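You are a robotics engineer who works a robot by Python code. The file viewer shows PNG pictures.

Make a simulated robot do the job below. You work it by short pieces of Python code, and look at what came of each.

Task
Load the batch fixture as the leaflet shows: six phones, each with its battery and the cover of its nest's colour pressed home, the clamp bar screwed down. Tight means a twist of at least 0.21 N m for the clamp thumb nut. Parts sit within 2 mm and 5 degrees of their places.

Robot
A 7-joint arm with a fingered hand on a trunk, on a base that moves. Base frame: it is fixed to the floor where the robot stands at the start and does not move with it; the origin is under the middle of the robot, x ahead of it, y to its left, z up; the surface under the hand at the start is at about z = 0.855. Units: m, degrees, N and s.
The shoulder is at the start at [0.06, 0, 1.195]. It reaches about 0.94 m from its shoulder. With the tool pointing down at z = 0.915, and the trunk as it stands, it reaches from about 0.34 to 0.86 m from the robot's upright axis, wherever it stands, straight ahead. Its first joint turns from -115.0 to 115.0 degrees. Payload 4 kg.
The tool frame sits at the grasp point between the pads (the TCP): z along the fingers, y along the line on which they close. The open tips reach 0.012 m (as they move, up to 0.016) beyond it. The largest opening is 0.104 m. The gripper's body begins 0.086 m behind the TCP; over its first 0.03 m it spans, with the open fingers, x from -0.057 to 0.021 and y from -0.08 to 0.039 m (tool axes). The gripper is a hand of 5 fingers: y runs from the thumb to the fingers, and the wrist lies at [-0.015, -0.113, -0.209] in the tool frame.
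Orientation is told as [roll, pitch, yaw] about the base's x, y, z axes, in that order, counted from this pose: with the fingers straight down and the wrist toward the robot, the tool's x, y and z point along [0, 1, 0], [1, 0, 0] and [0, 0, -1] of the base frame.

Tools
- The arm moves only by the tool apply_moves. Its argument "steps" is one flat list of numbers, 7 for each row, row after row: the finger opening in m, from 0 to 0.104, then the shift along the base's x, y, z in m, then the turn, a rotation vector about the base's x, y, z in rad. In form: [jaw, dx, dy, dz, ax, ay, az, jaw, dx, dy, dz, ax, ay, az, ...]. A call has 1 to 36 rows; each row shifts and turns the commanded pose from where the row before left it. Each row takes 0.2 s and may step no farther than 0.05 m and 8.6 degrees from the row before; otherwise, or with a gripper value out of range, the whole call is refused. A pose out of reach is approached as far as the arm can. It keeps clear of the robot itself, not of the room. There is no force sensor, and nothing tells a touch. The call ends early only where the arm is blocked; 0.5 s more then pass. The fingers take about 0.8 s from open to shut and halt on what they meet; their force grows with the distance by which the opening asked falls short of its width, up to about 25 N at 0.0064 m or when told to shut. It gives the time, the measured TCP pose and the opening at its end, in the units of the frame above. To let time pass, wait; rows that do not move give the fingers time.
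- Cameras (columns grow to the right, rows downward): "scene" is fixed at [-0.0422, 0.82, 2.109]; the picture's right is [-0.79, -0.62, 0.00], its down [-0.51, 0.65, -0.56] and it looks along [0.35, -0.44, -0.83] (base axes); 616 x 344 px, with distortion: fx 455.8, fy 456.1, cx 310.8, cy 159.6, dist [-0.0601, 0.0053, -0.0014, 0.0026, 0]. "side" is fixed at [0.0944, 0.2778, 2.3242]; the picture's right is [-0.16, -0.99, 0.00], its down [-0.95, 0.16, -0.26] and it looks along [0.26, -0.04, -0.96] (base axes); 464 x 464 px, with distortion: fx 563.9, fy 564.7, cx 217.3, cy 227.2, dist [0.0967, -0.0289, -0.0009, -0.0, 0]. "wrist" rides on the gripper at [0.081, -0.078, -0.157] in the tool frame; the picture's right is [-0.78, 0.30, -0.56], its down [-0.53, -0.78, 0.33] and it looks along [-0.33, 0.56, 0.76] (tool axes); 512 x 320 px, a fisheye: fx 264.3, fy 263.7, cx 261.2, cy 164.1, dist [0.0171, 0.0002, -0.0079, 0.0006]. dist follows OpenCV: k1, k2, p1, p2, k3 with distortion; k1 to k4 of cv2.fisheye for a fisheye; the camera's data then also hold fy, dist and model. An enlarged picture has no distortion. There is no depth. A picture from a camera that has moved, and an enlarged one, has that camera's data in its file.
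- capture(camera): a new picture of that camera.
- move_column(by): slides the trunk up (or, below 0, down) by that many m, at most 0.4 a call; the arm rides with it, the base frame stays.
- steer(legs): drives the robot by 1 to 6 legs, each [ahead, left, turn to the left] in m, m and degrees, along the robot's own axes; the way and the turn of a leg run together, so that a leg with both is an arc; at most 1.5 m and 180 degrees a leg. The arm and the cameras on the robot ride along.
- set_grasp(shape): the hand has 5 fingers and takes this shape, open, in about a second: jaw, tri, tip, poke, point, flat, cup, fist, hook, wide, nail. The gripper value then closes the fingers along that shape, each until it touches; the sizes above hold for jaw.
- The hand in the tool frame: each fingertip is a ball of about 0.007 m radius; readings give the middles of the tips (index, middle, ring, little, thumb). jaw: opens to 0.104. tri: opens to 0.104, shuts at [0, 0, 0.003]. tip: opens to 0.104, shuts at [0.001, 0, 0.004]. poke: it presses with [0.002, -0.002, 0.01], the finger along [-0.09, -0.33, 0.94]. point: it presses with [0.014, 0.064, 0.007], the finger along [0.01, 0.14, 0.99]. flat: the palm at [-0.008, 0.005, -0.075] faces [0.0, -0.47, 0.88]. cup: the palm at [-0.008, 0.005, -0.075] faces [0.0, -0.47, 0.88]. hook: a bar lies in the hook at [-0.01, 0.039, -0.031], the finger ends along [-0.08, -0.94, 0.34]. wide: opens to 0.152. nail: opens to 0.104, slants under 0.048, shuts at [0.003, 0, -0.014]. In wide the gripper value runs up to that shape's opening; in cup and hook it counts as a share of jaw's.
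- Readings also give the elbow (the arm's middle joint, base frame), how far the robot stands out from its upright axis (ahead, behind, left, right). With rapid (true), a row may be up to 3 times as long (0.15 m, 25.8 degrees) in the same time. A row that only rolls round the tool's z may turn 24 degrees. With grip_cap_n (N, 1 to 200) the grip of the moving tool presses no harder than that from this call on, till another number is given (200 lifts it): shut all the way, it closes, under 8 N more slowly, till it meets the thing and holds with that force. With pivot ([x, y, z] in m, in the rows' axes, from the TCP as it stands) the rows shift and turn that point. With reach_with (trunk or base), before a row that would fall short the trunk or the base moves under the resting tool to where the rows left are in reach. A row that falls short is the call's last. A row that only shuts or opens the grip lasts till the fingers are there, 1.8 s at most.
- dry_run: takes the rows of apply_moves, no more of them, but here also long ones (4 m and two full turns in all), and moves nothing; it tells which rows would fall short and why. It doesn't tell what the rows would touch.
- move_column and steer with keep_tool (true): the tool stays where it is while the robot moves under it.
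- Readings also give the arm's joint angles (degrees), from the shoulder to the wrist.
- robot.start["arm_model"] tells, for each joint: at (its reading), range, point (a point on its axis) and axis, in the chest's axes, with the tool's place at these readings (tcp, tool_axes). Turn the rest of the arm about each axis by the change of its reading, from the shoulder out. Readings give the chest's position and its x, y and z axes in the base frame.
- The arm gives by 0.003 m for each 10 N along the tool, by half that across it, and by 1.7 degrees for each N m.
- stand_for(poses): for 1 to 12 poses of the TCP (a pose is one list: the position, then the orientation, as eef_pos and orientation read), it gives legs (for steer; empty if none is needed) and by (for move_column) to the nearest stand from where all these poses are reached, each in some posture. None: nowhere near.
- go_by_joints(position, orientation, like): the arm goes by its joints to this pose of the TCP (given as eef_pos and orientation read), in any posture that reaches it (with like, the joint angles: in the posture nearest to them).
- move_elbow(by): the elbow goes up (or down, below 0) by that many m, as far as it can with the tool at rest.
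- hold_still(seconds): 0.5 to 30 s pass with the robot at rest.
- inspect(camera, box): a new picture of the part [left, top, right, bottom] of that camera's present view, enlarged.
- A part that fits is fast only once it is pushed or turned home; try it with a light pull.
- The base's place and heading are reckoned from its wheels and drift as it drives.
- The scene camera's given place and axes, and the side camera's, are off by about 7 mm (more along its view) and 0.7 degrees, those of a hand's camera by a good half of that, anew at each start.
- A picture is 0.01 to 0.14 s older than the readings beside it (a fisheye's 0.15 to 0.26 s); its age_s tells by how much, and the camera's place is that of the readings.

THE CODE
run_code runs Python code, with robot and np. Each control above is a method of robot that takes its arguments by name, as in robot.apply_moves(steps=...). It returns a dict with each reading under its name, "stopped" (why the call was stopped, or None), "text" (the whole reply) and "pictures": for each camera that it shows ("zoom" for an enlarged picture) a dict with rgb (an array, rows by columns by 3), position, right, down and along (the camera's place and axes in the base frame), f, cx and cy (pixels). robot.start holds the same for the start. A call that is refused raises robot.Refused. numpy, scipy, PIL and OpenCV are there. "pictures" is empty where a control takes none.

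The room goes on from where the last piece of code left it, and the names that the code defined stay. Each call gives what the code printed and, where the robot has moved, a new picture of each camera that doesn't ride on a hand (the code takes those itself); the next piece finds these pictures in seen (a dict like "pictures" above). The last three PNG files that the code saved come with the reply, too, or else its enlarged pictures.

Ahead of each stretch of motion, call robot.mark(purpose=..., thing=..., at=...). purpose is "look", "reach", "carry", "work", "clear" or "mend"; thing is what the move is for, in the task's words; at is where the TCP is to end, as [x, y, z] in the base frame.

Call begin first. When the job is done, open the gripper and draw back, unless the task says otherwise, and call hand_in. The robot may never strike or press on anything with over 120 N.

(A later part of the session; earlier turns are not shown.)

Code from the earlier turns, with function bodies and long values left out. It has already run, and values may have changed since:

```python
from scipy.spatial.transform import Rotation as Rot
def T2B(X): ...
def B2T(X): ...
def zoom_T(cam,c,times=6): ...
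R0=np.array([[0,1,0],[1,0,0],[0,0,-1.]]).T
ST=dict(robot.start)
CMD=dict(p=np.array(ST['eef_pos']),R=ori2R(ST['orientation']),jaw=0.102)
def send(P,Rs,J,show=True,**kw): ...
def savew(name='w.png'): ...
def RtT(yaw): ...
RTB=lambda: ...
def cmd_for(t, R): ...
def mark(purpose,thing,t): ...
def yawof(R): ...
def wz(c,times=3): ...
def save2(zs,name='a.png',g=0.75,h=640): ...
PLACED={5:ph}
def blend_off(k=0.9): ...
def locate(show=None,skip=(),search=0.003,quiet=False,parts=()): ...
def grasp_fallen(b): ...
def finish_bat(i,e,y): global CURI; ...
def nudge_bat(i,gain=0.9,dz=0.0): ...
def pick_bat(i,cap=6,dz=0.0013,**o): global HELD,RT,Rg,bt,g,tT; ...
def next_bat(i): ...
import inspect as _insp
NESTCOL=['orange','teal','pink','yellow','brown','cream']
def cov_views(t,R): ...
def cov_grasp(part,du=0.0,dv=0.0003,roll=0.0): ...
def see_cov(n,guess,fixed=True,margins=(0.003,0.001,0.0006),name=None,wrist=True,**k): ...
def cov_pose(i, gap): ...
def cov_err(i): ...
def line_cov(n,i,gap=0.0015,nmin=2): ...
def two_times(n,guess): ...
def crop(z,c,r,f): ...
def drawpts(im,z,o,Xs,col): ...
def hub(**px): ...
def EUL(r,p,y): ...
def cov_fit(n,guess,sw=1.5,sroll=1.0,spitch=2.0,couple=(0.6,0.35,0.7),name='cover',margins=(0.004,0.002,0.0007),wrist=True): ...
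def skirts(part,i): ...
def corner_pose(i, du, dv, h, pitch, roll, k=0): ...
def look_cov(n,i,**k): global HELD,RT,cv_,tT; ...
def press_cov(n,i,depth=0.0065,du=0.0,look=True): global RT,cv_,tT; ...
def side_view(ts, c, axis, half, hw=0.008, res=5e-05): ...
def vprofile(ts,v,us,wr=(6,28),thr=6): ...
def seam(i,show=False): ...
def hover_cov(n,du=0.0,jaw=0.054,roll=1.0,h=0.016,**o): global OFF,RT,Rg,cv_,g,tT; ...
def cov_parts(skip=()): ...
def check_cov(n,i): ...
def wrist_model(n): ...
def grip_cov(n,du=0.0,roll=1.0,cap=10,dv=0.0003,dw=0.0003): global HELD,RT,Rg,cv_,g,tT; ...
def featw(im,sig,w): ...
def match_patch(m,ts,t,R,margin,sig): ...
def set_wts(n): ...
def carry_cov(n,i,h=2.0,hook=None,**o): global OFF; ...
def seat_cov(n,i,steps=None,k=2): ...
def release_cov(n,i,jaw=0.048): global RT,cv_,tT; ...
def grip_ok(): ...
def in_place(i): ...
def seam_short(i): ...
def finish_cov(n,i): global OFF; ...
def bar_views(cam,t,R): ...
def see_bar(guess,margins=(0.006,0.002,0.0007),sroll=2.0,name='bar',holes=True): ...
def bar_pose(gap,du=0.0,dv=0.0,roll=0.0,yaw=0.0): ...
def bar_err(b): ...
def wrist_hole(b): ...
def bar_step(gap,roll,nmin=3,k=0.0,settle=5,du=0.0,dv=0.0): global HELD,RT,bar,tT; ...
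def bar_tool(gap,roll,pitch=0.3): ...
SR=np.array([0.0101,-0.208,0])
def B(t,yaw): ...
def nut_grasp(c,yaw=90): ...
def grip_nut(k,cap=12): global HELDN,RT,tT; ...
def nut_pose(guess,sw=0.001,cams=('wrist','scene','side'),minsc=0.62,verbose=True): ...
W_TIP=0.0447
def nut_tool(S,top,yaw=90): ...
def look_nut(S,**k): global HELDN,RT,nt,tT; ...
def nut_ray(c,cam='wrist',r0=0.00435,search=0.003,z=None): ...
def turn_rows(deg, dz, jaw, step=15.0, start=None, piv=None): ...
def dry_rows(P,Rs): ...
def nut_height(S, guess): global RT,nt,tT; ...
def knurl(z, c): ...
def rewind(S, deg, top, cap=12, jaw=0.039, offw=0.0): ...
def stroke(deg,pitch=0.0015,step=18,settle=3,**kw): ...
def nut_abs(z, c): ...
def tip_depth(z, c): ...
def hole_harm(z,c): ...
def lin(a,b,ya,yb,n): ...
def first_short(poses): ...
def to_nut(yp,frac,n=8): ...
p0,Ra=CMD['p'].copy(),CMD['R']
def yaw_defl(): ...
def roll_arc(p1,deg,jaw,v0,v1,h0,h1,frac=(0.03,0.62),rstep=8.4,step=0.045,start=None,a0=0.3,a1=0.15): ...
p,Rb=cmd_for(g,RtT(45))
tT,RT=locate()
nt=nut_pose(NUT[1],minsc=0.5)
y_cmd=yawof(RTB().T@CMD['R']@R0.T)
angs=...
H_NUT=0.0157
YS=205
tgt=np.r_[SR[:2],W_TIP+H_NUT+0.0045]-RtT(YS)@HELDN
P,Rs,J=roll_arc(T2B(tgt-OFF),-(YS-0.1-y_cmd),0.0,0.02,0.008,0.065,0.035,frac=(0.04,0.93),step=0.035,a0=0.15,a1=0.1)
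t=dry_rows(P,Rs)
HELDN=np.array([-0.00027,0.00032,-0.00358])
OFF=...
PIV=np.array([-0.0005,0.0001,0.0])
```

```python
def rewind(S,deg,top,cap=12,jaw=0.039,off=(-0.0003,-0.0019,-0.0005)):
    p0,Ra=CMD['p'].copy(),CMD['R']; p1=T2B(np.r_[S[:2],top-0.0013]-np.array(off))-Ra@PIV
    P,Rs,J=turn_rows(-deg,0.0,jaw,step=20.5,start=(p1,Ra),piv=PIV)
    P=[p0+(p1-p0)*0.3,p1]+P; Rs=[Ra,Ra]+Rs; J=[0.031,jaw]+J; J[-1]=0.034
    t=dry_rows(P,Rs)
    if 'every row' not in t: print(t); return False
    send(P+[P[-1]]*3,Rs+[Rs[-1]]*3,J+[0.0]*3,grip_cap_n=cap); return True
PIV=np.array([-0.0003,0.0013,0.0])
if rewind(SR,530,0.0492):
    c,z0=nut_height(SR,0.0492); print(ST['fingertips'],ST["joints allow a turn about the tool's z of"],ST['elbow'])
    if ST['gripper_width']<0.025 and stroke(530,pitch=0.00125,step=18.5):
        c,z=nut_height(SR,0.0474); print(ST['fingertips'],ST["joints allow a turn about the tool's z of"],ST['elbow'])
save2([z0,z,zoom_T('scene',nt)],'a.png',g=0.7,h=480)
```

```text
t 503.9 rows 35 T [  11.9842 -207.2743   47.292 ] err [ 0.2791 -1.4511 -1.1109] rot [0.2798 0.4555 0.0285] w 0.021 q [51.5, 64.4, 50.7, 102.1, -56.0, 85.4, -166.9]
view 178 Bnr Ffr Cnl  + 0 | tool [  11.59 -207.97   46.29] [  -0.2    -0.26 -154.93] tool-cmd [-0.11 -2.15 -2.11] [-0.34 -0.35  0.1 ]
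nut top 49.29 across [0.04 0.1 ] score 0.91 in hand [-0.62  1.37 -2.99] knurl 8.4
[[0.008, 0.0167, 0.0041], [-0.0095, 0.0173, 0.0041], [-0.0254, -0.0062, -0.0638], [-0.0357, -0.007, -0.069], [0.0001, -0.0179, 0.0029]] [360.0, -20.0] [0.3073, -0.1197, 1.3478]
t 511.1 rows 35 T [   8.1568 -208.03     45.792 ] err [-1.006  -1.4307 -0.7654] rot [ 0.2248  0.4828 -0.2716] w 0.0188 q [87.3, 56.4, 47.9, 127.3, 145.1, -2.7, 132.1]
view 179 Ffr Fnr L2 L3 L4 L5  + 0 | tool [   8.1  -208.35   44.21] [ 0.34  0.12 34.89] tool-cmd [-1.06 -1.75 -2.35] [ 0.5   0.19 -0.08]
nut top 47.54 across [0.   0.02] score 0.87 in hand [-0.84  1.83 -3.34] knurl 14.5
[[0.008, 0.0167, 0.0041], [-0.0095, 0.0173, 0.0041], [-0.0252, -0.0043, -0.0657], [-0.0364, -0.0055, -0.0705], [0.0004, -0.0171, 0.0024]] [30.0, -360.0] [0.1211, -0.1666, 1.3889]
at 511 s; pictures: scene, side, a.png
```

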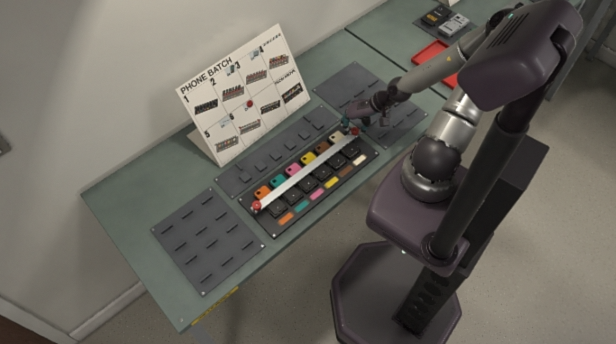

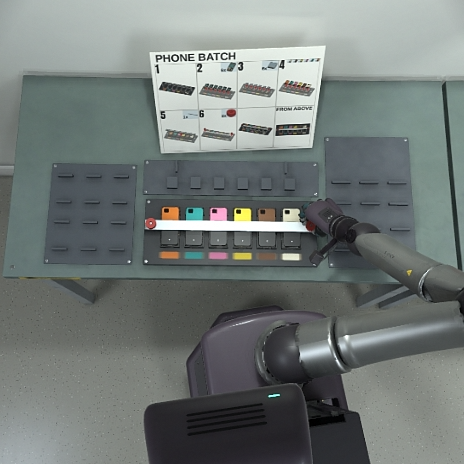

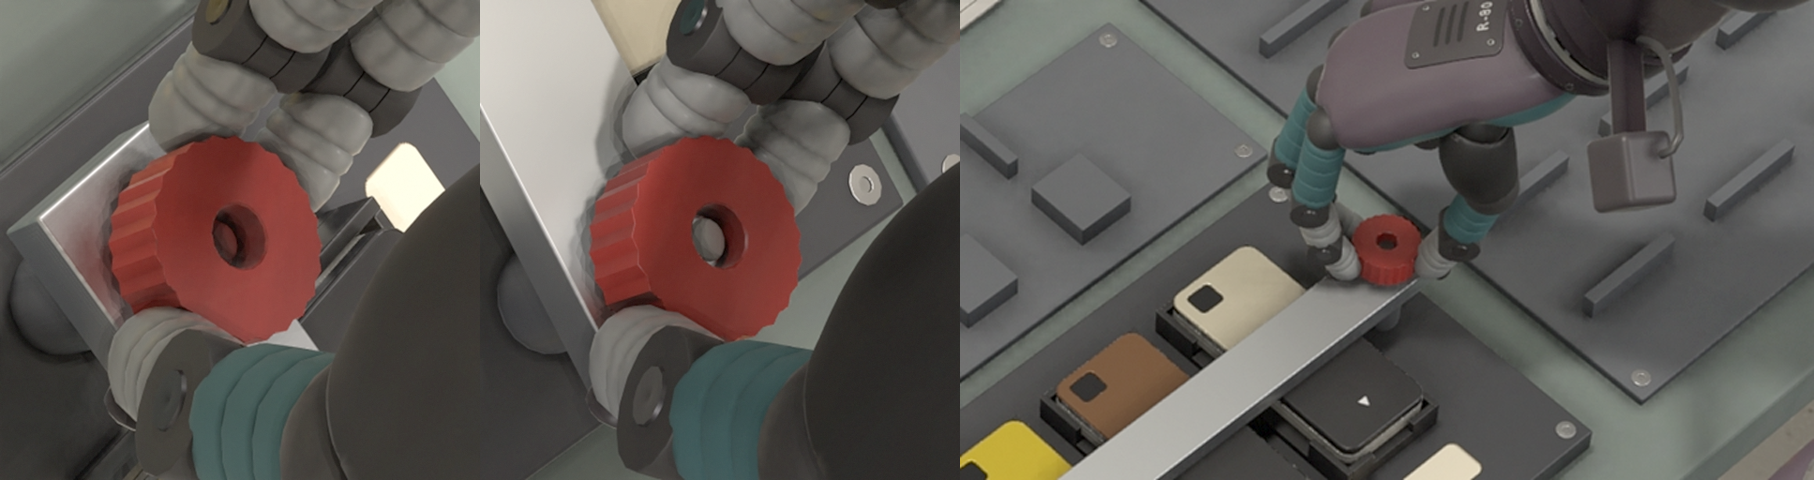

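```python
PIV=np.array([-0.0004,0.0015,0.0])
if rewind(SR,530,0.0475,off=(-0.0004,-0.0019,-0.0016)):
    c,z0=nut_height(SR,0.0475); print(ST['fingertips'],ST["joints allow a turn about the tool's z of"],ST['elbow'])
    if ST['gripper_width']<0.025 and stroke(420,pitch=0.00125,step=18.5):
        c,z=nut_height(SR,0.0461); print(ST['fingertips'],ST["joints allow a turn about the tool's z of"],'depth',tip_depth(z,c),'defl',yaw_defl(),nut_abs(z,c),hole_harm(z,c)[16])
save2([z0,z,zoom_T('scene',nt)],'a.png',g=0.7,h=480)
```

```text
t 520.4 rows 35 T [  10.787  -207.9862   45.492 ] err [-1.2416 -2.1568 -2.3115] rot [ 0.0864 -0.0758  0.329 ] w 0.0207 q [51.3, 64.4, 50.4, 102.4, -56.4, 84.7, -166.7]
view 180 Bnr Ffr Cnl  + 0 | tool [  11.58 -207.83   44.19] [   0.17    0.18 -154.72] tool-cmd [-0.45 -2.   -3.61] [0.02 0.08 0.31]
nut top 47.68 across [-0.01 -0.04] score 0.93 in hand [-0.47  1.4  -3.49] knurl 9.1
[[0.0095, 0.0176, 0.0039], [-0.0095, 0.0173, 0.0041], [-0.0247, -0.0068, -0.0626], [-0.0359, -0.0071, -0.0698], [-0.0002, -0.0174, 0.0034]] [360.0, -20.0] [0.3073, -0.1195, 1.3465]
t 526.3 rows 29 T [   9.1981 -209.3737   43.992 ] err [-2.3006 -2.0852 -2.3542] rot [0.2314 0.1724 0.2291] w 0.0202 q [71.9, 78.6, 65.7, 96.5, 132.7, -84.0, 55.3]
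view 181 Ffr Fnr Cnl L5  + 0 | tool [  10.19 -210.47   42.98] [ -0.18   0.02 145.23] tool-cmd [-1.31 -3.19 -3.37] [-0.17 -0.16  0.26]
nut top 46.08 across [-0.24 -0.04] score 0.95 in hand [-1.99  1.48 -3.1 ] knurl 5.1
[[0.0087, 0.0148, 0.0038], [-0.0081, 0.0178, 0.0031], [-0.0248, -0.0034, -0.0655], [-0.0363, -0.0048, -0.0705], [-0.001, -0.0183, 0.002]] [140.0, -360.0] depth 1.65 defl 0.26401457443927595 0.3 (np.float64(0.04), 13.8)
at 526 s; pictures: scene, side, a.png
```

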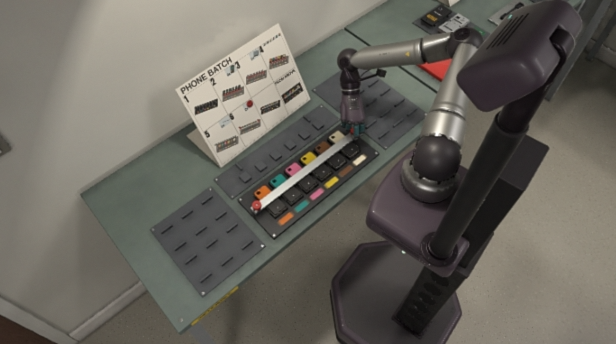

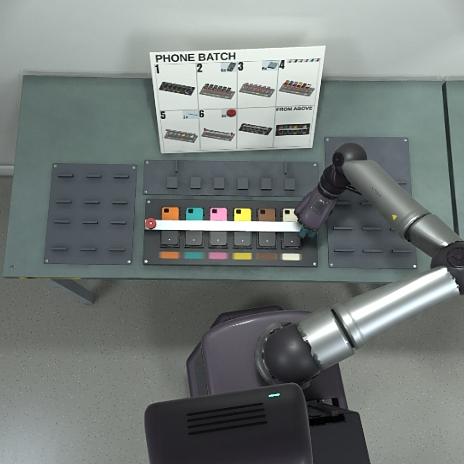

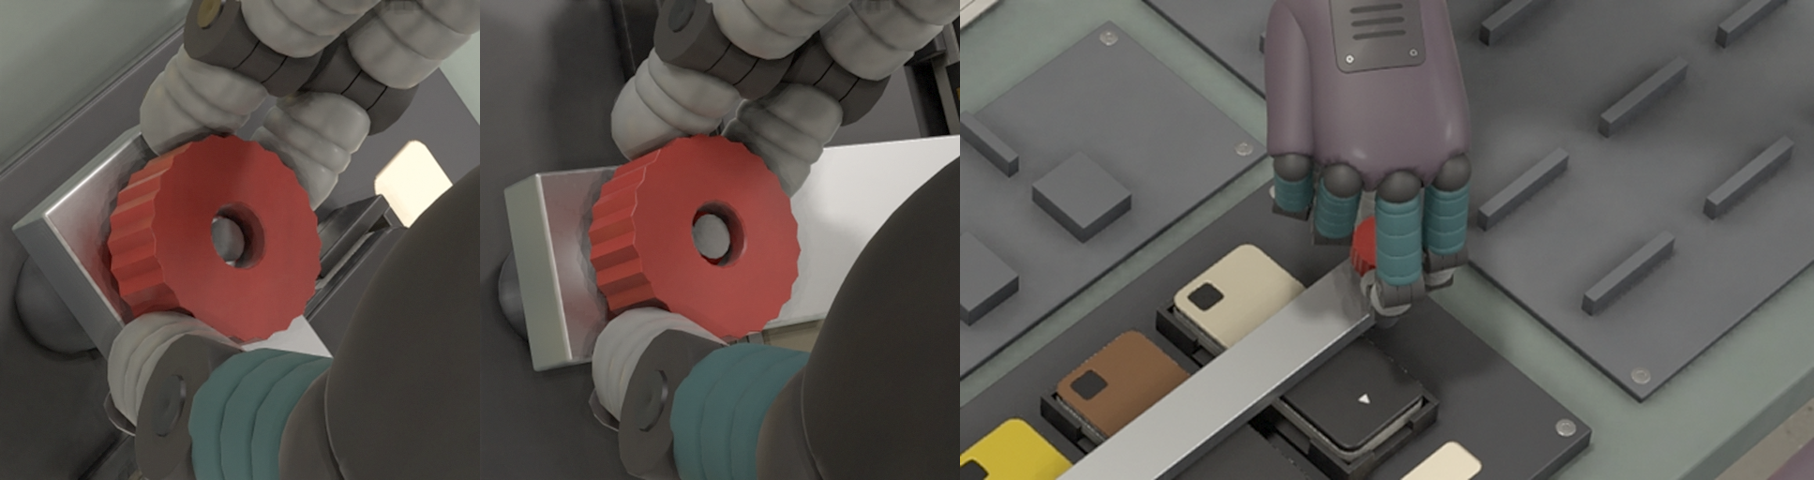

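```python
def angle45(z,c):
    k=nut_abs(z,c); h=hole_harm(z,c)[16]; return k,h[1],h[0]
mark('work','tighten the second thumb nut',np.r_[SR[:2],0.0435])
LOG=[angle45(z,c)]
def twist(deg,step=8):
    global c,z
    if not stroke(deg,pitch=0.0006,step=step,settle=4,grip_cap_n=200): return
    c,z=nut_height(SR,0.046); LOG.append(angle45(z,c))
    k0,h0,_=LOG[-2]; k1,h1,_=LOG[-1]; cand=np.array([(k0-k1)%15+15*j for j in (-1,0,1,2)]); e=np.abs(((h0-h1)-cand+11.25)%22.5-11.25)
    print('  wind-up',round(yaw_defl(),2),'depth',tip_depth(z,c),'nut turned',[(round(float(a),1),round(float(b),1)) for a,b in zip(cand,e)],LOG[-1],ST['fingertips'][4],ST["joints allow a turn about the tool's z of"])
twist(30)
save2([z,zoom_T('scene',nt)],'a.png',g=0.7,h=480)
```

```text
t 528.2 rows 9 T [  10.2537 -210.2078   43.092 ] err [-0.5169 -2.5791 -3.2028] rot [0.4059 0.185  0.4291] w 0.0173 q [80.8, 77.3, 65.0, 101.0, 139.0, -69.2, 72.9]
view 182 Ffr Fnr Cnl L3 L4 L5  + 0 | tool [   8.5  -211.08   42.9 ] [ -0.17  -0.19 115.42] tool-cmd [-2.27 -3.45 -3.39] [-0.08 -0.33  0.45]
nut top 46.0 across [-0.13  0.05] score 0.93 in hand [-2.78  2.11 -3.08] knurl 11.6
  wind-up 0.45 depth 1.53 nut turned [(-6.7, 6.2), (8.3, 8.8), (23.3, 1.3), (38.3, 6.2)] (np.float64(7.0), 14.3, np.float64(0.027)) [-0.0009, -0.0159, 0.0017] [110.0, -360.0]
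at 528 s; pictures: scene, side, a.png
```

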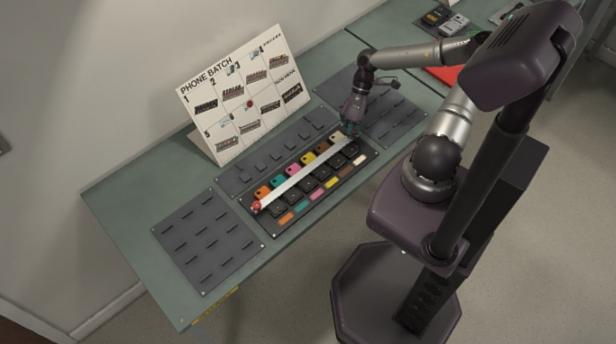

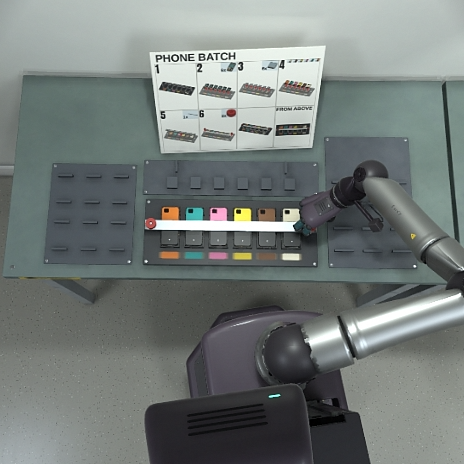

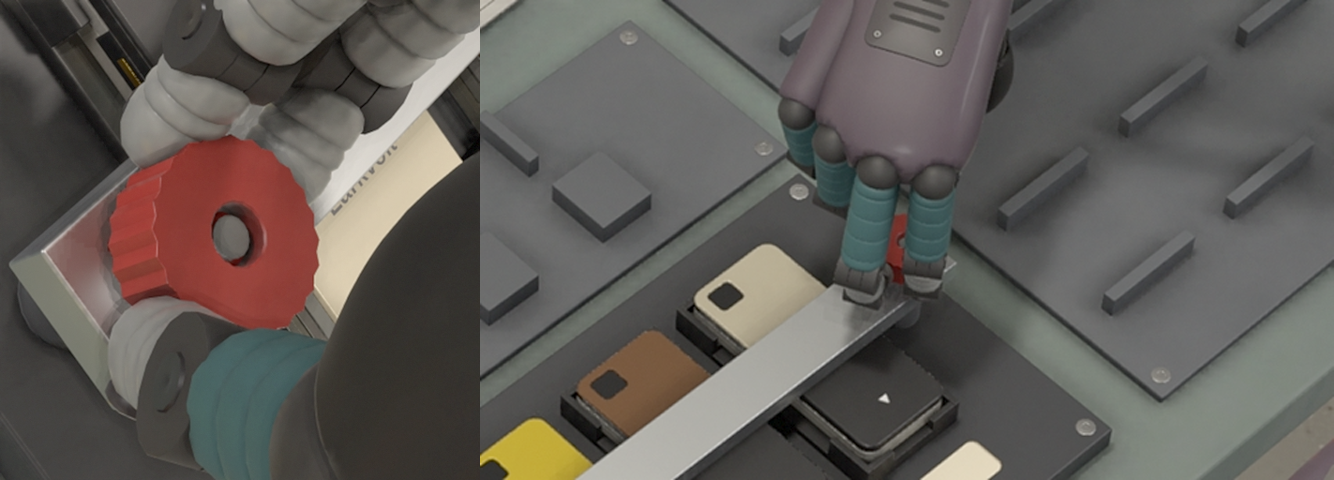

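```python
twist(30)
save2([z,zoom_T('scene',nt)],'a.png',g=0.7,h=480)
```

```text
t 530.1 rows 9 T [   8.0464 -209.1648   43.092 ] err [-1.9236 -1.6056 -3.1507] rot [0.183  0.0403 0.7291] w 0.0169 q [89.3, 74.6, 63.3, 109.4, 141.0, -49.7, 92.3]
view 183 Bfr Bnr Fnr Cnl L3 L4 L5  + 0 | tool [   7.4  -210.09   42.79] [-0.03 -0.12 85.78] tool-cmd [-2.57 -2.53 -3.45] [ 0.13 -0.2   0.81]
nut top 45.93 across [ 0.05 -0.06] score 0.88 in hand [-2.54  2.29 -3.13] knurl 7.4
  wind-up 0.81 depth 1.38 nut turned [(-11.2, 7.3), (3.8, 7.7), (18.8, 0.2), (33.8, 7.3)] (np.float64(3.2), 18.2, np.float64(0.039)) [-0.0021, -0.016, 0.0018] [80.0, -360.0]
at 530 s; pictures: scene, side, a.png
```

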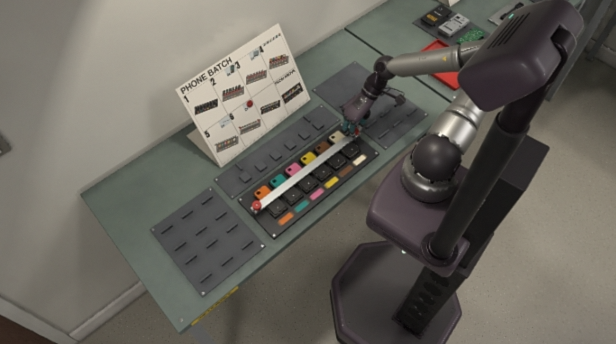

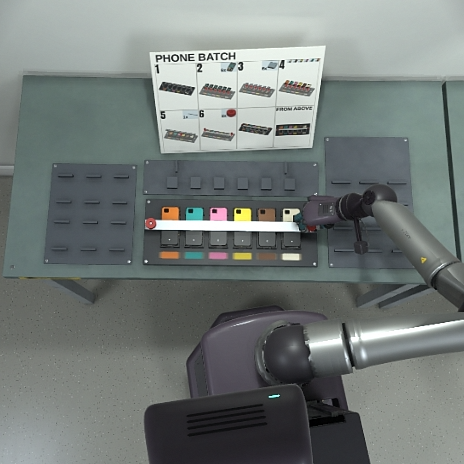

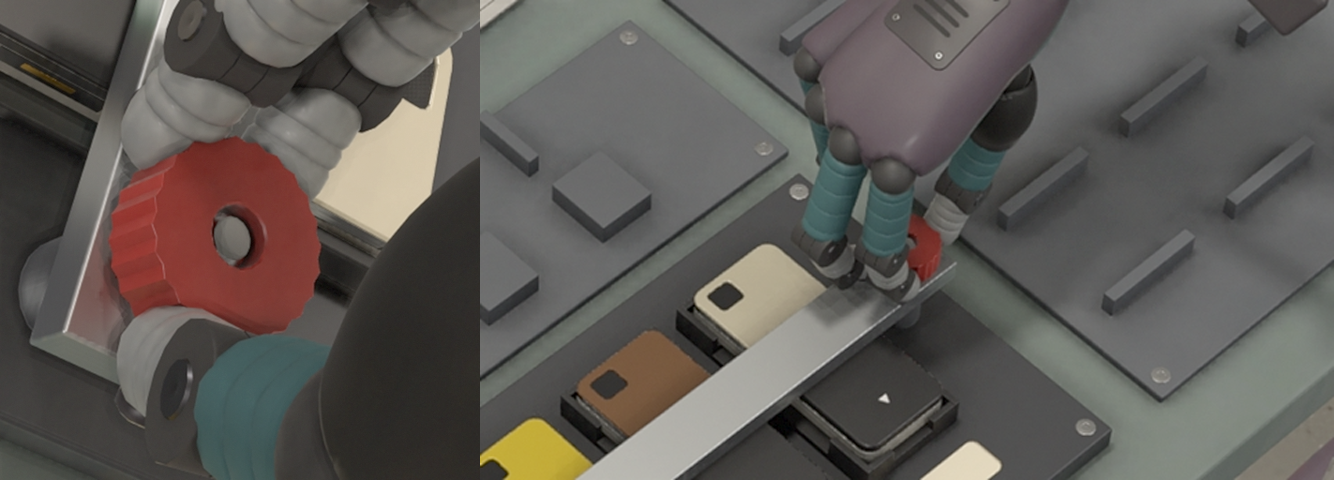

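```python
mark('work','right clamp thumb nut',np.r_[SR[:2],0.043])
twist(30)
```

```text
t 532.5 rows 9 T [   7.0347 -199.0912   45.292 ] err [-2.2768  8.0075 -0.8982] rot [ 0.6987 -0.0299  0.531 ] w 0.0049 q [92.5, 66.3, 57.2, 120.7, 142.7, -23.0, 114.5]
view 184 Fnr L3 L4 L5  + 0 | tool [   5.44 -199.34   44.92] [ 0.23 -0.44 55.61] tool-cmd [-3.87  7.76 -1.27] [ 0.41 -0.43  0.64]
nut top 42.52 across [ 0.12 -1.36] score 0.53 in hand [-8.75 -4.54  2.33] knurl 11.3
  wind-up 0.64 depth -3.95 nut turned [(-3.7, 4.2), (11.3, 3.3), (26.3, 10.8), (41.3, 4.2)] (np.float64(6.9), 3.6, np.float64(0.026)) [0.0113, 0.0032, -0.003] [50.0, -360.0]
at 533 s; pictures: scene, side, 3122_zoom.png, 3123_zoom.png, 3124_zoom.png
```

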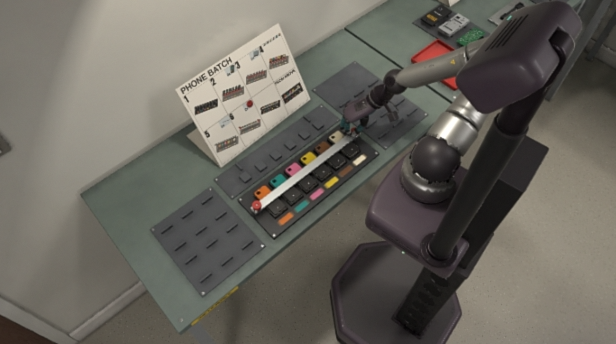

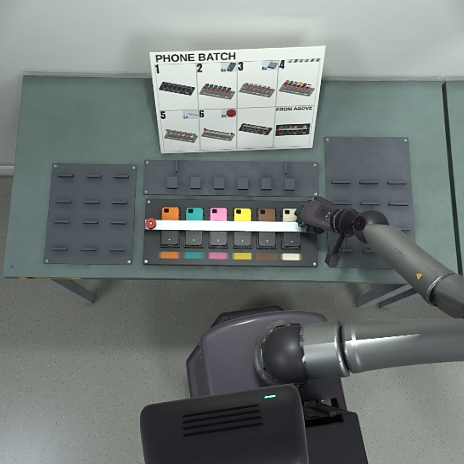

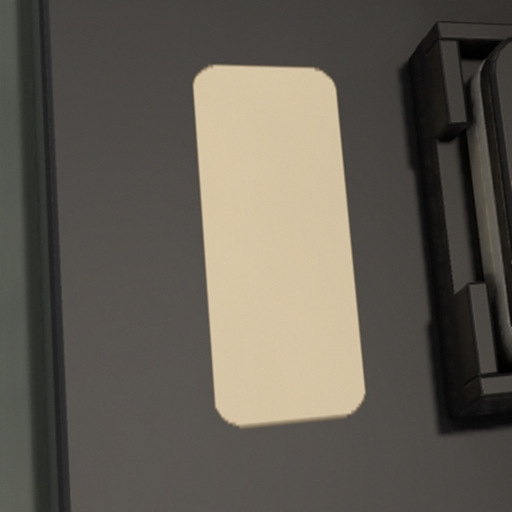

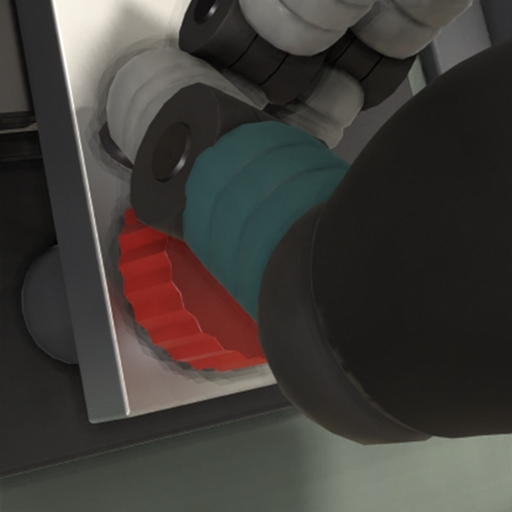

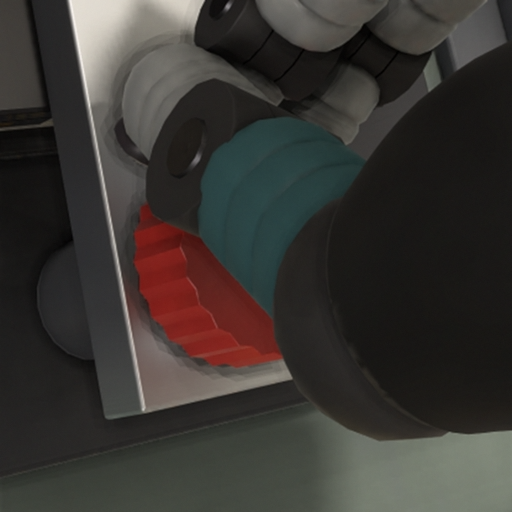

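```python
print(ST['text'] if 'text' in ST else ST)
print(PIV,HELDN,LOG[-5:])
from PIL import Image
r=robot.capture(camera='wrist'); Image.fromarray(r['pictures']['wrist']['rgb']).resize((1024,640)).save('w_now.png')
z1=zoom_T('side',np.r_[SR[:2],0.046]); Image.fromarray(z1['rgb']).save('s_now.png')
z2=zoom_T('scene',np.r_[SR[:2],0.046]); Image.fromarray(z2['rgb']).save('c_now.png')
```

```text
t: 532.5
eef_pos: [0.4229, -0.0112, 0.9078]
orientation: [0.2, -0.6, 45.8]
gripper_width: 0.0049
shape: tri
fingertips: [[0.0044, 0.0066, 0.0029], [-0.004, 0.0124, 0.0044], [-0.0248, -0.0034, -0.0655], [-0.0363, -0.0048, -0.0705], [0.0113, 0.0032, -0.003]]
joint angles: [92.5, 66.3, 57.2, 120.7, 142.7, -23.0, 114.5]
elbow: [0.0953, -0.1956, 1.335]
joints allow a turn about the tool's z of: [50.0, -360.0]
trunk travel left (down, up): [-0.775, 0.215]
robot x, y, heading: [0.0509, 0.129, 0.0]
stands out: [0.433, 0.276, 0.276, 0.391]
chest position: [0.051, 0.1281, 1.1965]
chest axes: [[1.0, 0.0009, -0.0006], [-0.0009, 1.0, -0.0017], [0.0006, 0.0017, 1.0]]
[-0.0004  0.0015  0.    ] [-0.0004  0.0001 -0.0036] [(np.float64(0.3), 13.8, np.float64(0.04)), (np.float64(7.0), 14.3, np.float64(0.027)), (np.float64(3.2), 18.2, np.float64(0.039)), (np.float64(6.9), 3.6, np.float64(0.026))]
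at 533 s; pictures: w_now.png, s_now.png, c_now.png
```

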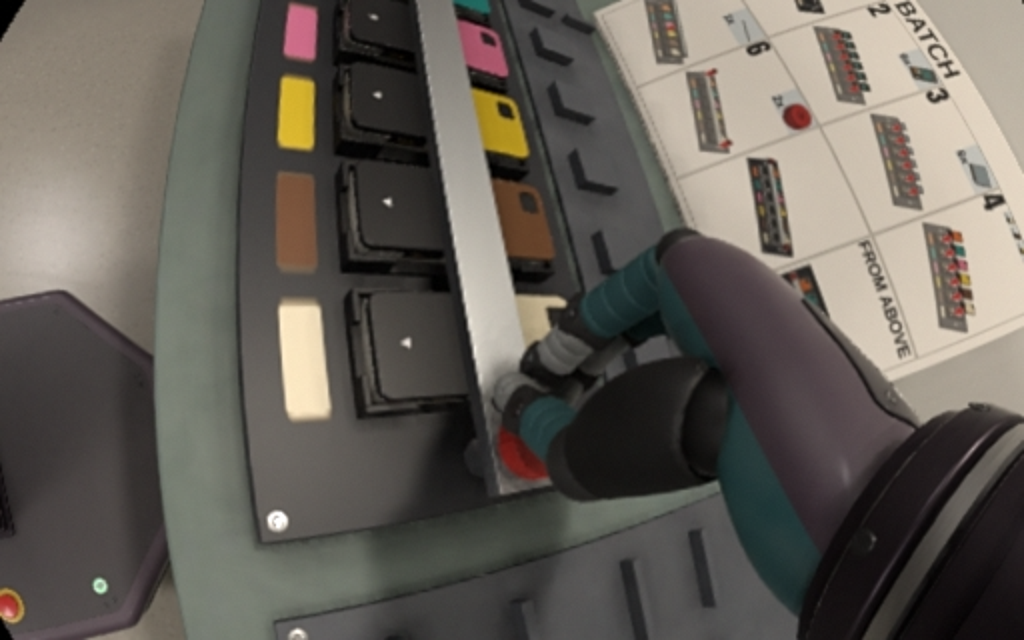

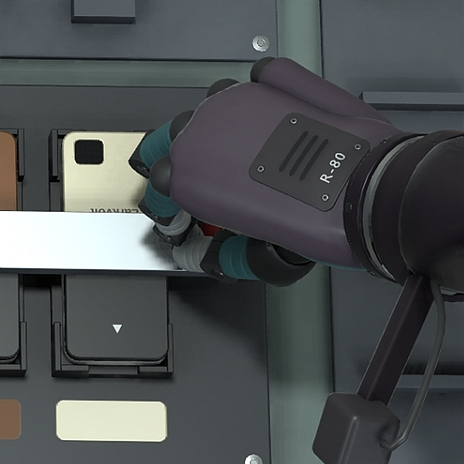

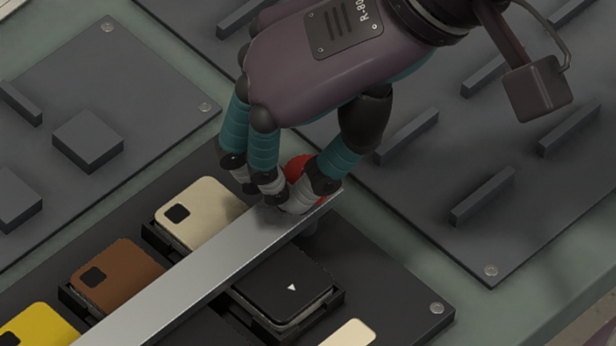

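```python
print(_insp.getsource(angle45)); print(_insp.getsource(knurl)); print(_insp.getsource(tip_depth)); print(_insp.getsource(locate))
p0,Ra=CMD['p'].copy(),CMD['R'].copy()
Q=RTB()
cen=p0+Ra@PIV
def Rb(d): return Ra@Rot.from_euler('z',-d,degrees=True).as_matrix()
offs=[(-2,6.5,1.5),(-3,10.5,7),(-2.7,9.5,14),(-1.5,5,16.5),(-0.4,1.2,16),(0,0,14.5)]
angs=[0,0,4,16,30,36]
J=[0.006,0.008,0.016,0.03,0.039,0.039]
Rs=[Rb(a) for a in angs]
P=[cen+Q@(np.array(o)*1e-3)-R@PIV for o,R in zip(offs,Rs)]
print(dry_rows(P,Rs))
mark('mend','right clamp thumb nut',B2T(P[-1]))
send(P+[P[-1]],Rs+[Rs[-1]],J+[J[-1]])
c,z=nut_height(SR,0.046); print(angle45(z,c),'defl',yaw_defl(),ST['fingertips'])
```

```text
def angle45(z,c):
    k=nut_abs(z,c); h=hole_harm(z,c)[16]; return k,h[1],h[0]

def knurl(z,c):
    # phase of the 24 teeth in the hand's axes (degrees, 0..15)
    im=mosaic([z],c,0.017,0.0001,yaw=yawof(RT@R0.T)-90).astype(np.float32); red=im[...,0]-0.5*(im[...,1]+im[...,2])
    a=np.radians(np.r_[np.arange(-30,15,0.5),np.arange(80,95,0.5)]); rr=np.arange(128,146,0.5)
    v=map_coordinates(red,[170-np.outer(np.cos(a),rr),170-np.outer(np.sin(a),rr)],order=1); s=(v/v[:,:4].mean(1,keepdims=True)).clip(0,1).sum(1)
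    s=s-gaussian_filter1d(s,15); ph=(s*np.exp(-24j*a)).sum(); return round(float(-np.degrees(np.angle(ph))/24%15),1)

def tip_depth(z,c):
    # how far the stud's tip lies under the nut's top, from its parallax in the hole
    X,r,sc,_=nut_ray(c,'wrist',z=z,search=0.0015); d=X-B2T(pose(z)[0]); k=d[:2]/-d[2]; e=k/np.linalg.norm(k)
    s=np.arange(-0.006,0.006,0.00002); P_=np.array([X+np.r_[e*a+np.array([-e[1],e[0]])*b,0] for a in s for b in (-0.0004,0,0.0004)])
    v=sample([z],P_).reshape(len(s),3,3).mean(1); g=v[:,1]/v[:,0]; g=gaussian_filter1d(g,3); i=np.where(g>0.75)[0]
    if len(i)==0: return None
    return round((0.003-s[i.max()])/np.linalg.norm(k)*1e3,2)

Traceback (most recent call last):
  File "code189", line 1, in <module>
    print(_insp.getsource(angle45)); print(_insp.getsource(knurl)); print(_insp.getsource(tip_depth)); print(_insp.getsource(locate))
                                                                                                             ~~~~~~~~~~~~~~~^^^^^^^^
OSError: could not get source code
at 533 s; pictures: none, as the robot has not moved
```

```python
p0,Ra=CMD['p'].copy(),CMD['R'].copy()
Q=RTB()
cen=p0+Ra@PIV
def Rb(d): return Ra@Rot.from_euler('z',-d,degrees=True).as_matrix()
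offs=[(-2,6.5,1.5),(-3,10.5,7),(-2.7,9.5,14),(-1.5,5,16.5),(-0.4,1.2,16),(0,0,14.5)]
angs=[0,0,4,12,28,36]
J=[0.006,0.009,0.016,0.03,0.039,0.039]
Rs=[Rb(a) for a in angs]
P=[cen+Q@(np.array(o)*1e-3)-R@PIV for o,R in zip(offs,Rs)]
# rows that also shift may turn 8.6 degrees at most
angs=[0,0,5,13,21.3,29]; Rs=[Rb(a) for a in angs]
P=[cen+Q@(np.array(o)*1e-3)-R@PIV for o,R in zip(offs,Rs)]
t=dry_rows(P,Rs); print(t)
if 'every row' in t:
    mark('mend','right clamp thumb nut',B2T(P[-1]))
    send(P+[P[-1]],Rs+[Rs[-1]],J+[J[-1]])
    c,z=nut_height(SR,0.046); print(angle45(z,c),'defl',yaw_defl(),ST['fingertips'])
```

```text
every row is in reach
t 534.4 rows 7 T [  10.1071 -210.5372   57.492 ] err [ 0.1625 -2.9875 -3.2006] rot [ 0.0511 -0.2502  0.3293] w 0.0396 q [90.4, 73.1, 65.0, 110.2, 141.9, -49.8, 93.8]
view 185 Bfr Fnr Cnl L3 L4 L5  + 0 | tool [   9.55 -210.77   56.7 ] [-0.24 -0.02 84.08] tool-cmd [-0.39 -3.22 -3.99] [-0.08 -0.09  0.11]
nut top 45.93 across [ 0.02 -0.02] score 0.91 in hand [-0.22  2.81 10.78] knurl 0.5
(np.float64(9.6), 10.7, np.float64(0.035)) defl 0.10901303276894739 [[0.009, 0.0274, 0.004], [-0.0091, 0.0265, 0.004], [-0.0245, -0.0071, -0.0552], [-0.0373, -0.0075, -0.0613], [0.0002, -0.0283, 0.0024]]
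at 534 s; pictures: scene, side, 3139_zoom.png, 3140_zoom.png, 3141_zoom.png
```

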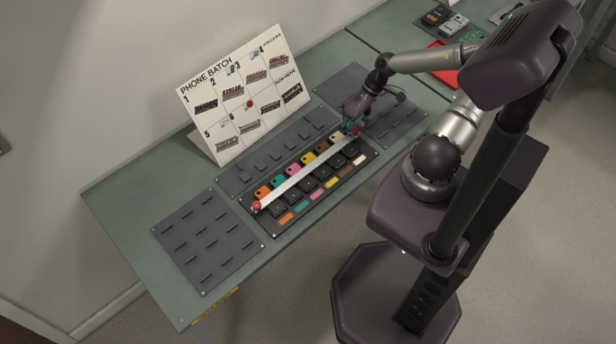

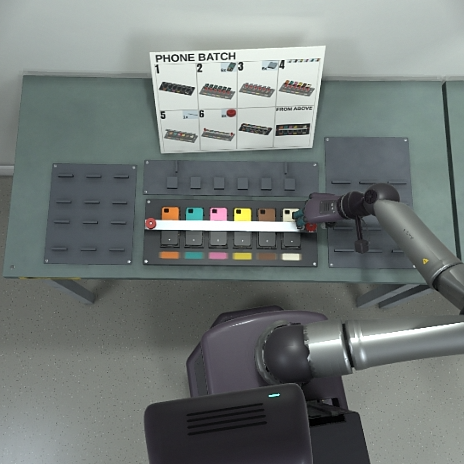

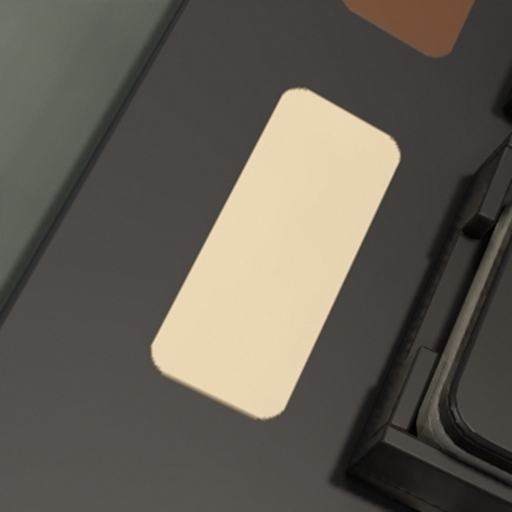

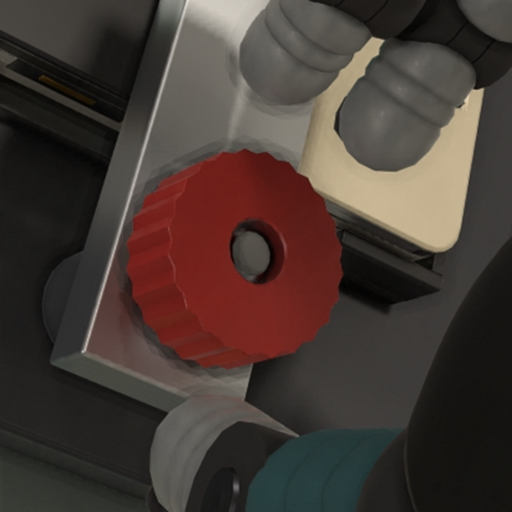

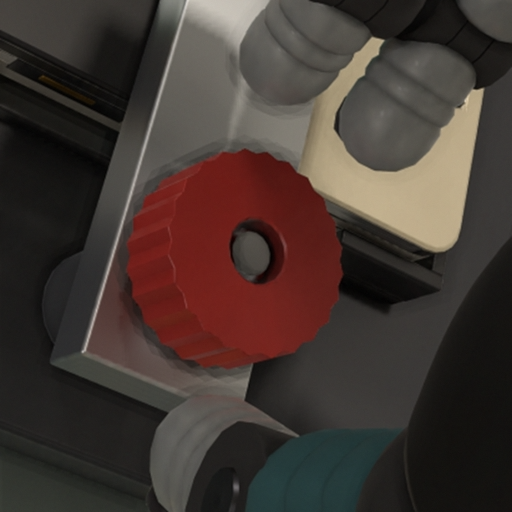

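```python
LOG[-1]=angle45(z,c)
p0,Ra=CMD['p'].copy(),CMD['R'].copy()
p1=T2B(np.r_[SR[:2],0.04593-0.0013]-np.array((-0.0003,-0.0019,-0.0005)))-Ra@PIV
print(B2T(p1)*1e3,B2T(p0)*1e3)
mark('reach','right clamp thumb nut',B2T(p1))
send([p0+(p1-p0)*0.45,p0+(p1-p0)*0.88,p1,p1,p1,p1],[Ra]*6,[0.039,0.039,0.034,0,0,0],grip_cap_n=200)
c,z=nut_height(SR,0.046); print(angle45(z,c),'defl',yaw_defl(),ST['fingertips'],ST["joints allow a turn about the tool's z of"])
```

```text
[   9.8447 -207.5497   45.1309] [   9.9447 -207.5497   60.6926]
t 536.7 rows 6 T [  10.0516 -209.0249   42.092 ] err [ 0.2069 -1.4753 -3.0389] rot [ 0.1608 -0.1609  0.3291] w 0.0188 q [89.5, 74.6, 63.2, 109.6, 140.8, -48.6, 93.4]
view 186 Bfr Bnr Fnr Cnl L3 L4 L5  + 0 | tool [  10.09 -209.85   41.86] [-0.2  -0.1  84.35] tool-cmd [ 0.25 -2.3  -3.27] [-0.04 -0.18  0.38]
nut top 46.01 across [ 0.03 -0.04] score 0.88 in hand [ 0.16  1.85 -4.14] knurl 14.9
(np.float64(9.2), 10.2, np.float64(0.018)) defl 0.3760073649835307 [[0.0092, 0.0171, 0.0047], [-0.0099, 0.0169, 0.0032], [-0.0249, -0.0077, -0.0608], [-0.0358, -0.008, -0.0667], [0.0, -0.0174, 0.0024]] [80.0, -360.0]
at 537 s; pictures: scene, side, 3152_zoom.png, 3153_zoom.png, 3154_zoom.png
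```

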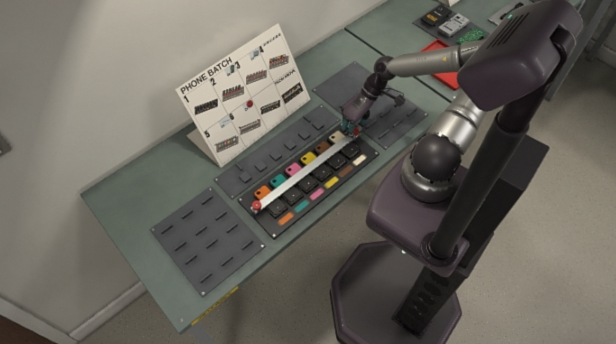

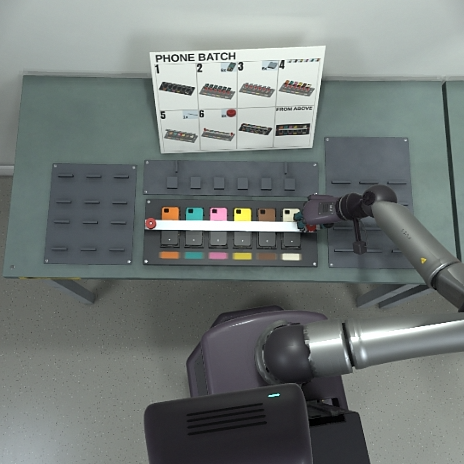

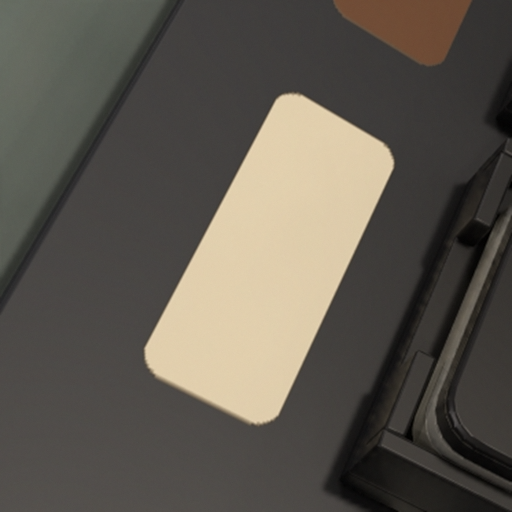

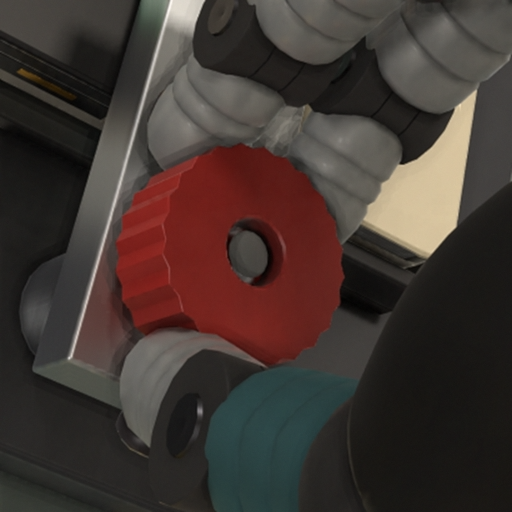

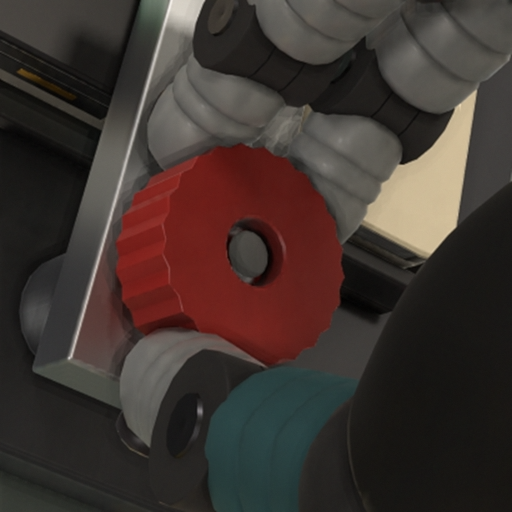

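```python
LOG[-1]=angle45(z,c)
mark('work','right clamp thumb nut',B2T(CMD['p']))
if stroke(22,pitch=-0.0012*360/22,step=8,settle=3,grip_cap_n=200):
    c,z=nut_height(SR,0.046); LOG.append(angle45(z,c))
    k0,h0,_=LOG[-2]; k1,h1,_=LOG[-1]; cand=np.array([(k0-k1)%15+15*j for j in (-1,0,1,2)]); e=np.abs(((h0-h1)-cand+11.25)%22.5-11.25)
    print('  wind-up',round(yaw_defl(),2),'depth',tip_depth(z,c),'nut turned',[(round(float(a),1),round(float(b),1)) for a,b in zip(cand,e)],LOG[-1],ST['fingertips'])
```

```text
t 538.7 rows 7 T [   7.8662 -209.297    42.392 ] err [-1.4759 -2.0609 -3.9371] rot [-0.09    0.0172  0.9291] w 0.0172 q [92.8, 69.2, 59.2, 117.2, 141.6, -30.5, 108.7]
view 187 Fnr Cnl L3 L4 L5  + 0 | tool [   7.1  -208.56   42.63] [-0.16 -0.03 62.94] tool-cmd [-2.24 -1.32 -3.7 ] [ 0.02 -0.04  0.97]
nut top 46.33 across [-0.02  0.07] score 0.87 in hand [-2.42  1.86 -3.7 ] knurl 6.2
  wind-up 0.97 depth 1.43 nut turned [(-14.9, 5.9), (0.1, 1.6), (15.1, 9.1), (30.1, 5.9)] (np.float64(9.1), 8.5, np.float64(0.03)) [[0.0105, 0.0153, 0.0038], [-0.0096, 0.0171, 0.004], [-0.0254, -0.005, -0.0649], [-0.0373, -0.0069, -0.0703], [-0.0042, -0.0158, 0.0024]]
at 539 s; pictures: scene, side, 3166_zoom.png, 3167_zoom.png, 3168_zoom.png
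```

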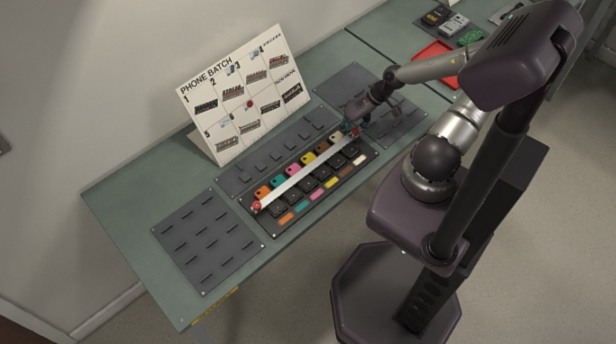

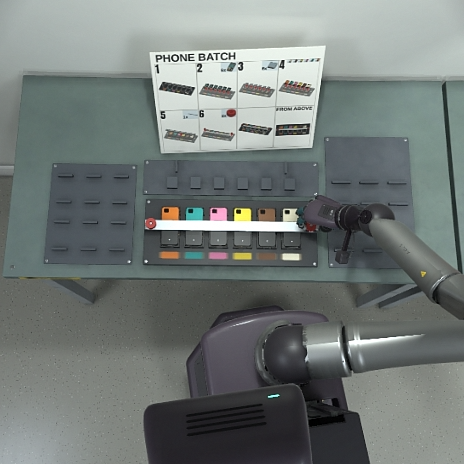

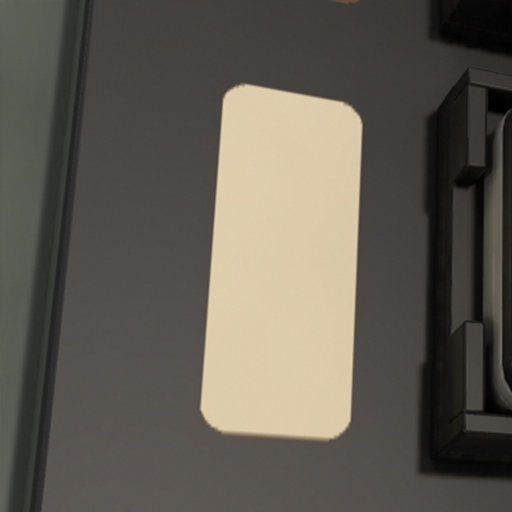

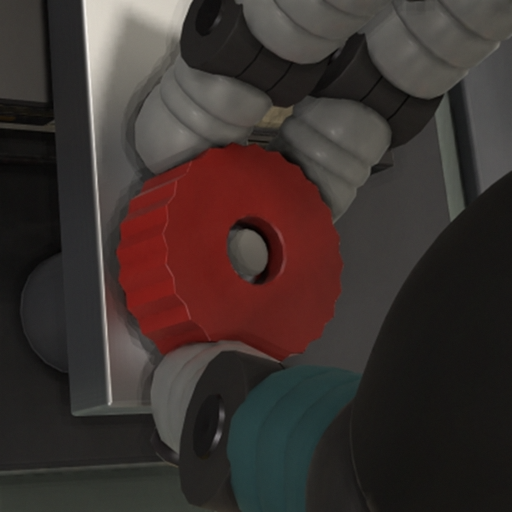

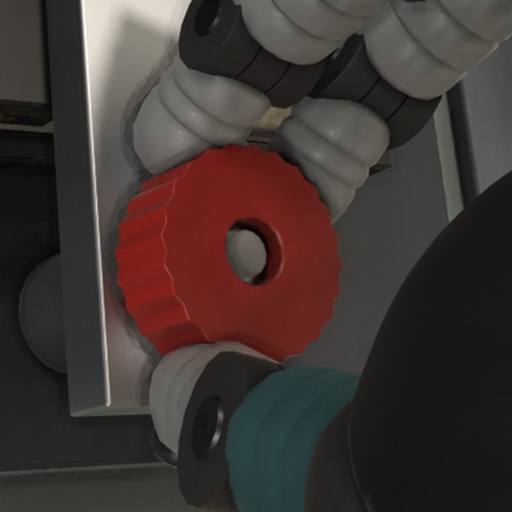

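```python
p0,Ra=CMD['p'].copy(),CMD['R'].copy()
Q=RTB()
offs=np.array([(0,0,0),(0,0,0),(0,0,8),(0,0,28),(-4,-3,60),(-14,-11,98),(-28,-23,132),(-42,-35,156),(-51,-43,168),(-54,-46,172)])*1e-3
J=[0.03,0.039,0.042,0.05,0.06,0.07,0.07,0.07,0.07,0.07]
P=[p0+Q@o for o in offs]; Rs=[Ra]*len(P)
t=dry_rows(P,Rs); print(t,B2T(P[-1]))
if 'every row' in t:
    mark('clear','right clamp thumb nut',B2T(P[-1]))
    r=send(P,Rs,J); print(r['stopped'],r['text'])
```

```text
every row is in reach [-0.0447 -0.2532  0.2183]
t 544.3 rows 10 T [ -43.9047 -256.596   215.292 ] err [ 0.7533 -3.3599 -3.0371] rot [ 0.1752 -0.1227  0.229 ] w 0.0679 q [108.4, 103.6, 116.6, 119.0, 115.5, -91.2, 141.9]
None t: 544.3
eef_pos: [0.363, -0.0593, 1.0778]
orientation: [-0.2, -0.2, 52.5]
gripper_width: 0.0679
shape: tri
fingertips: [[0.0092, 0.0416, 0.004], [-0.0081, 0.0421, 0.0036], [-0.0245, -0.0079, -0.055], [-0.0366, -0.0089, -0.0618], [-0.0002, -0.0433, 0.0033]]
joint angles: [108.4, 103.6, 116.6, 119.0, 115.5, -91.2, 141.9]
elbow: [0.002, -0.1953, 1.1117]
joints allow a turn about the tool's z of: [30.0, -310.0]
trunk travel left (down, up): [-0.775, 0.215]
robot x, y, heading: [0.0509, 0.1289, -0.1]
stands out: [0.376, 0.276, 0.276, 0.388]
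chest position: [0.0505, 0.1271, 1.195]
chest axes: [[1.0, 0.0005, -0.0002], [-0.0005, 1.0, 0.0009], [0.0002, -0.0009, 1.0]]
at 544 s; pictures: scene, side
```

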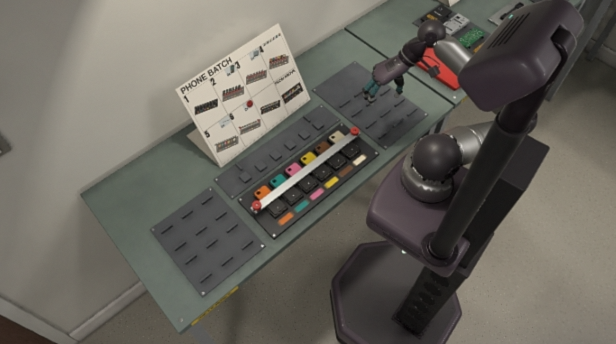

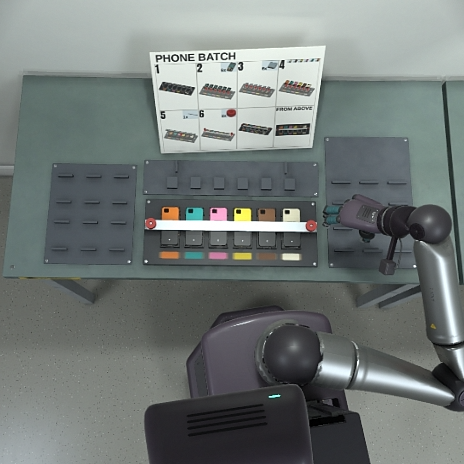

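```python
za=robot.inspect(camera='side',box=[138,185,236,283])['pictures']['zoom']
zb=robot.inspect(camera='side',box=[226,185,324,283])['pictures']['zoom']
save2([za,zb],'f1.png',g=0.8,h=700)
zc=robot.inspect(camera='scene',box=[240,150,330,240])['pictures']['zoom']
zd=robot.inspect(camera='scene',box=[296,112,386,202])['pictures']['zoom']
save2([zc,zd],'f2.png',g=0.75,h=560)
ze=robot.inspect(camera='side',box=[145,40,330,160])['pictures']['zoom']
zf=robot.inspect(camera='side',box=[268,100,322,145])['pictures']['zoom']
save2([ze,zf],'f3.png',g=1.0,h=560)
print(NESTCOL, PLACED.keys() if hasattr(PLACED,'keys') else PLACED)
```

```text
['orange', 'teal', 'pink', 'yellow', 'brown', 'cream'] dict_keys([5, 4, 3, 2, 1, 0])
at 544 s; pictures: f1.png, f2.png, f3.png
```

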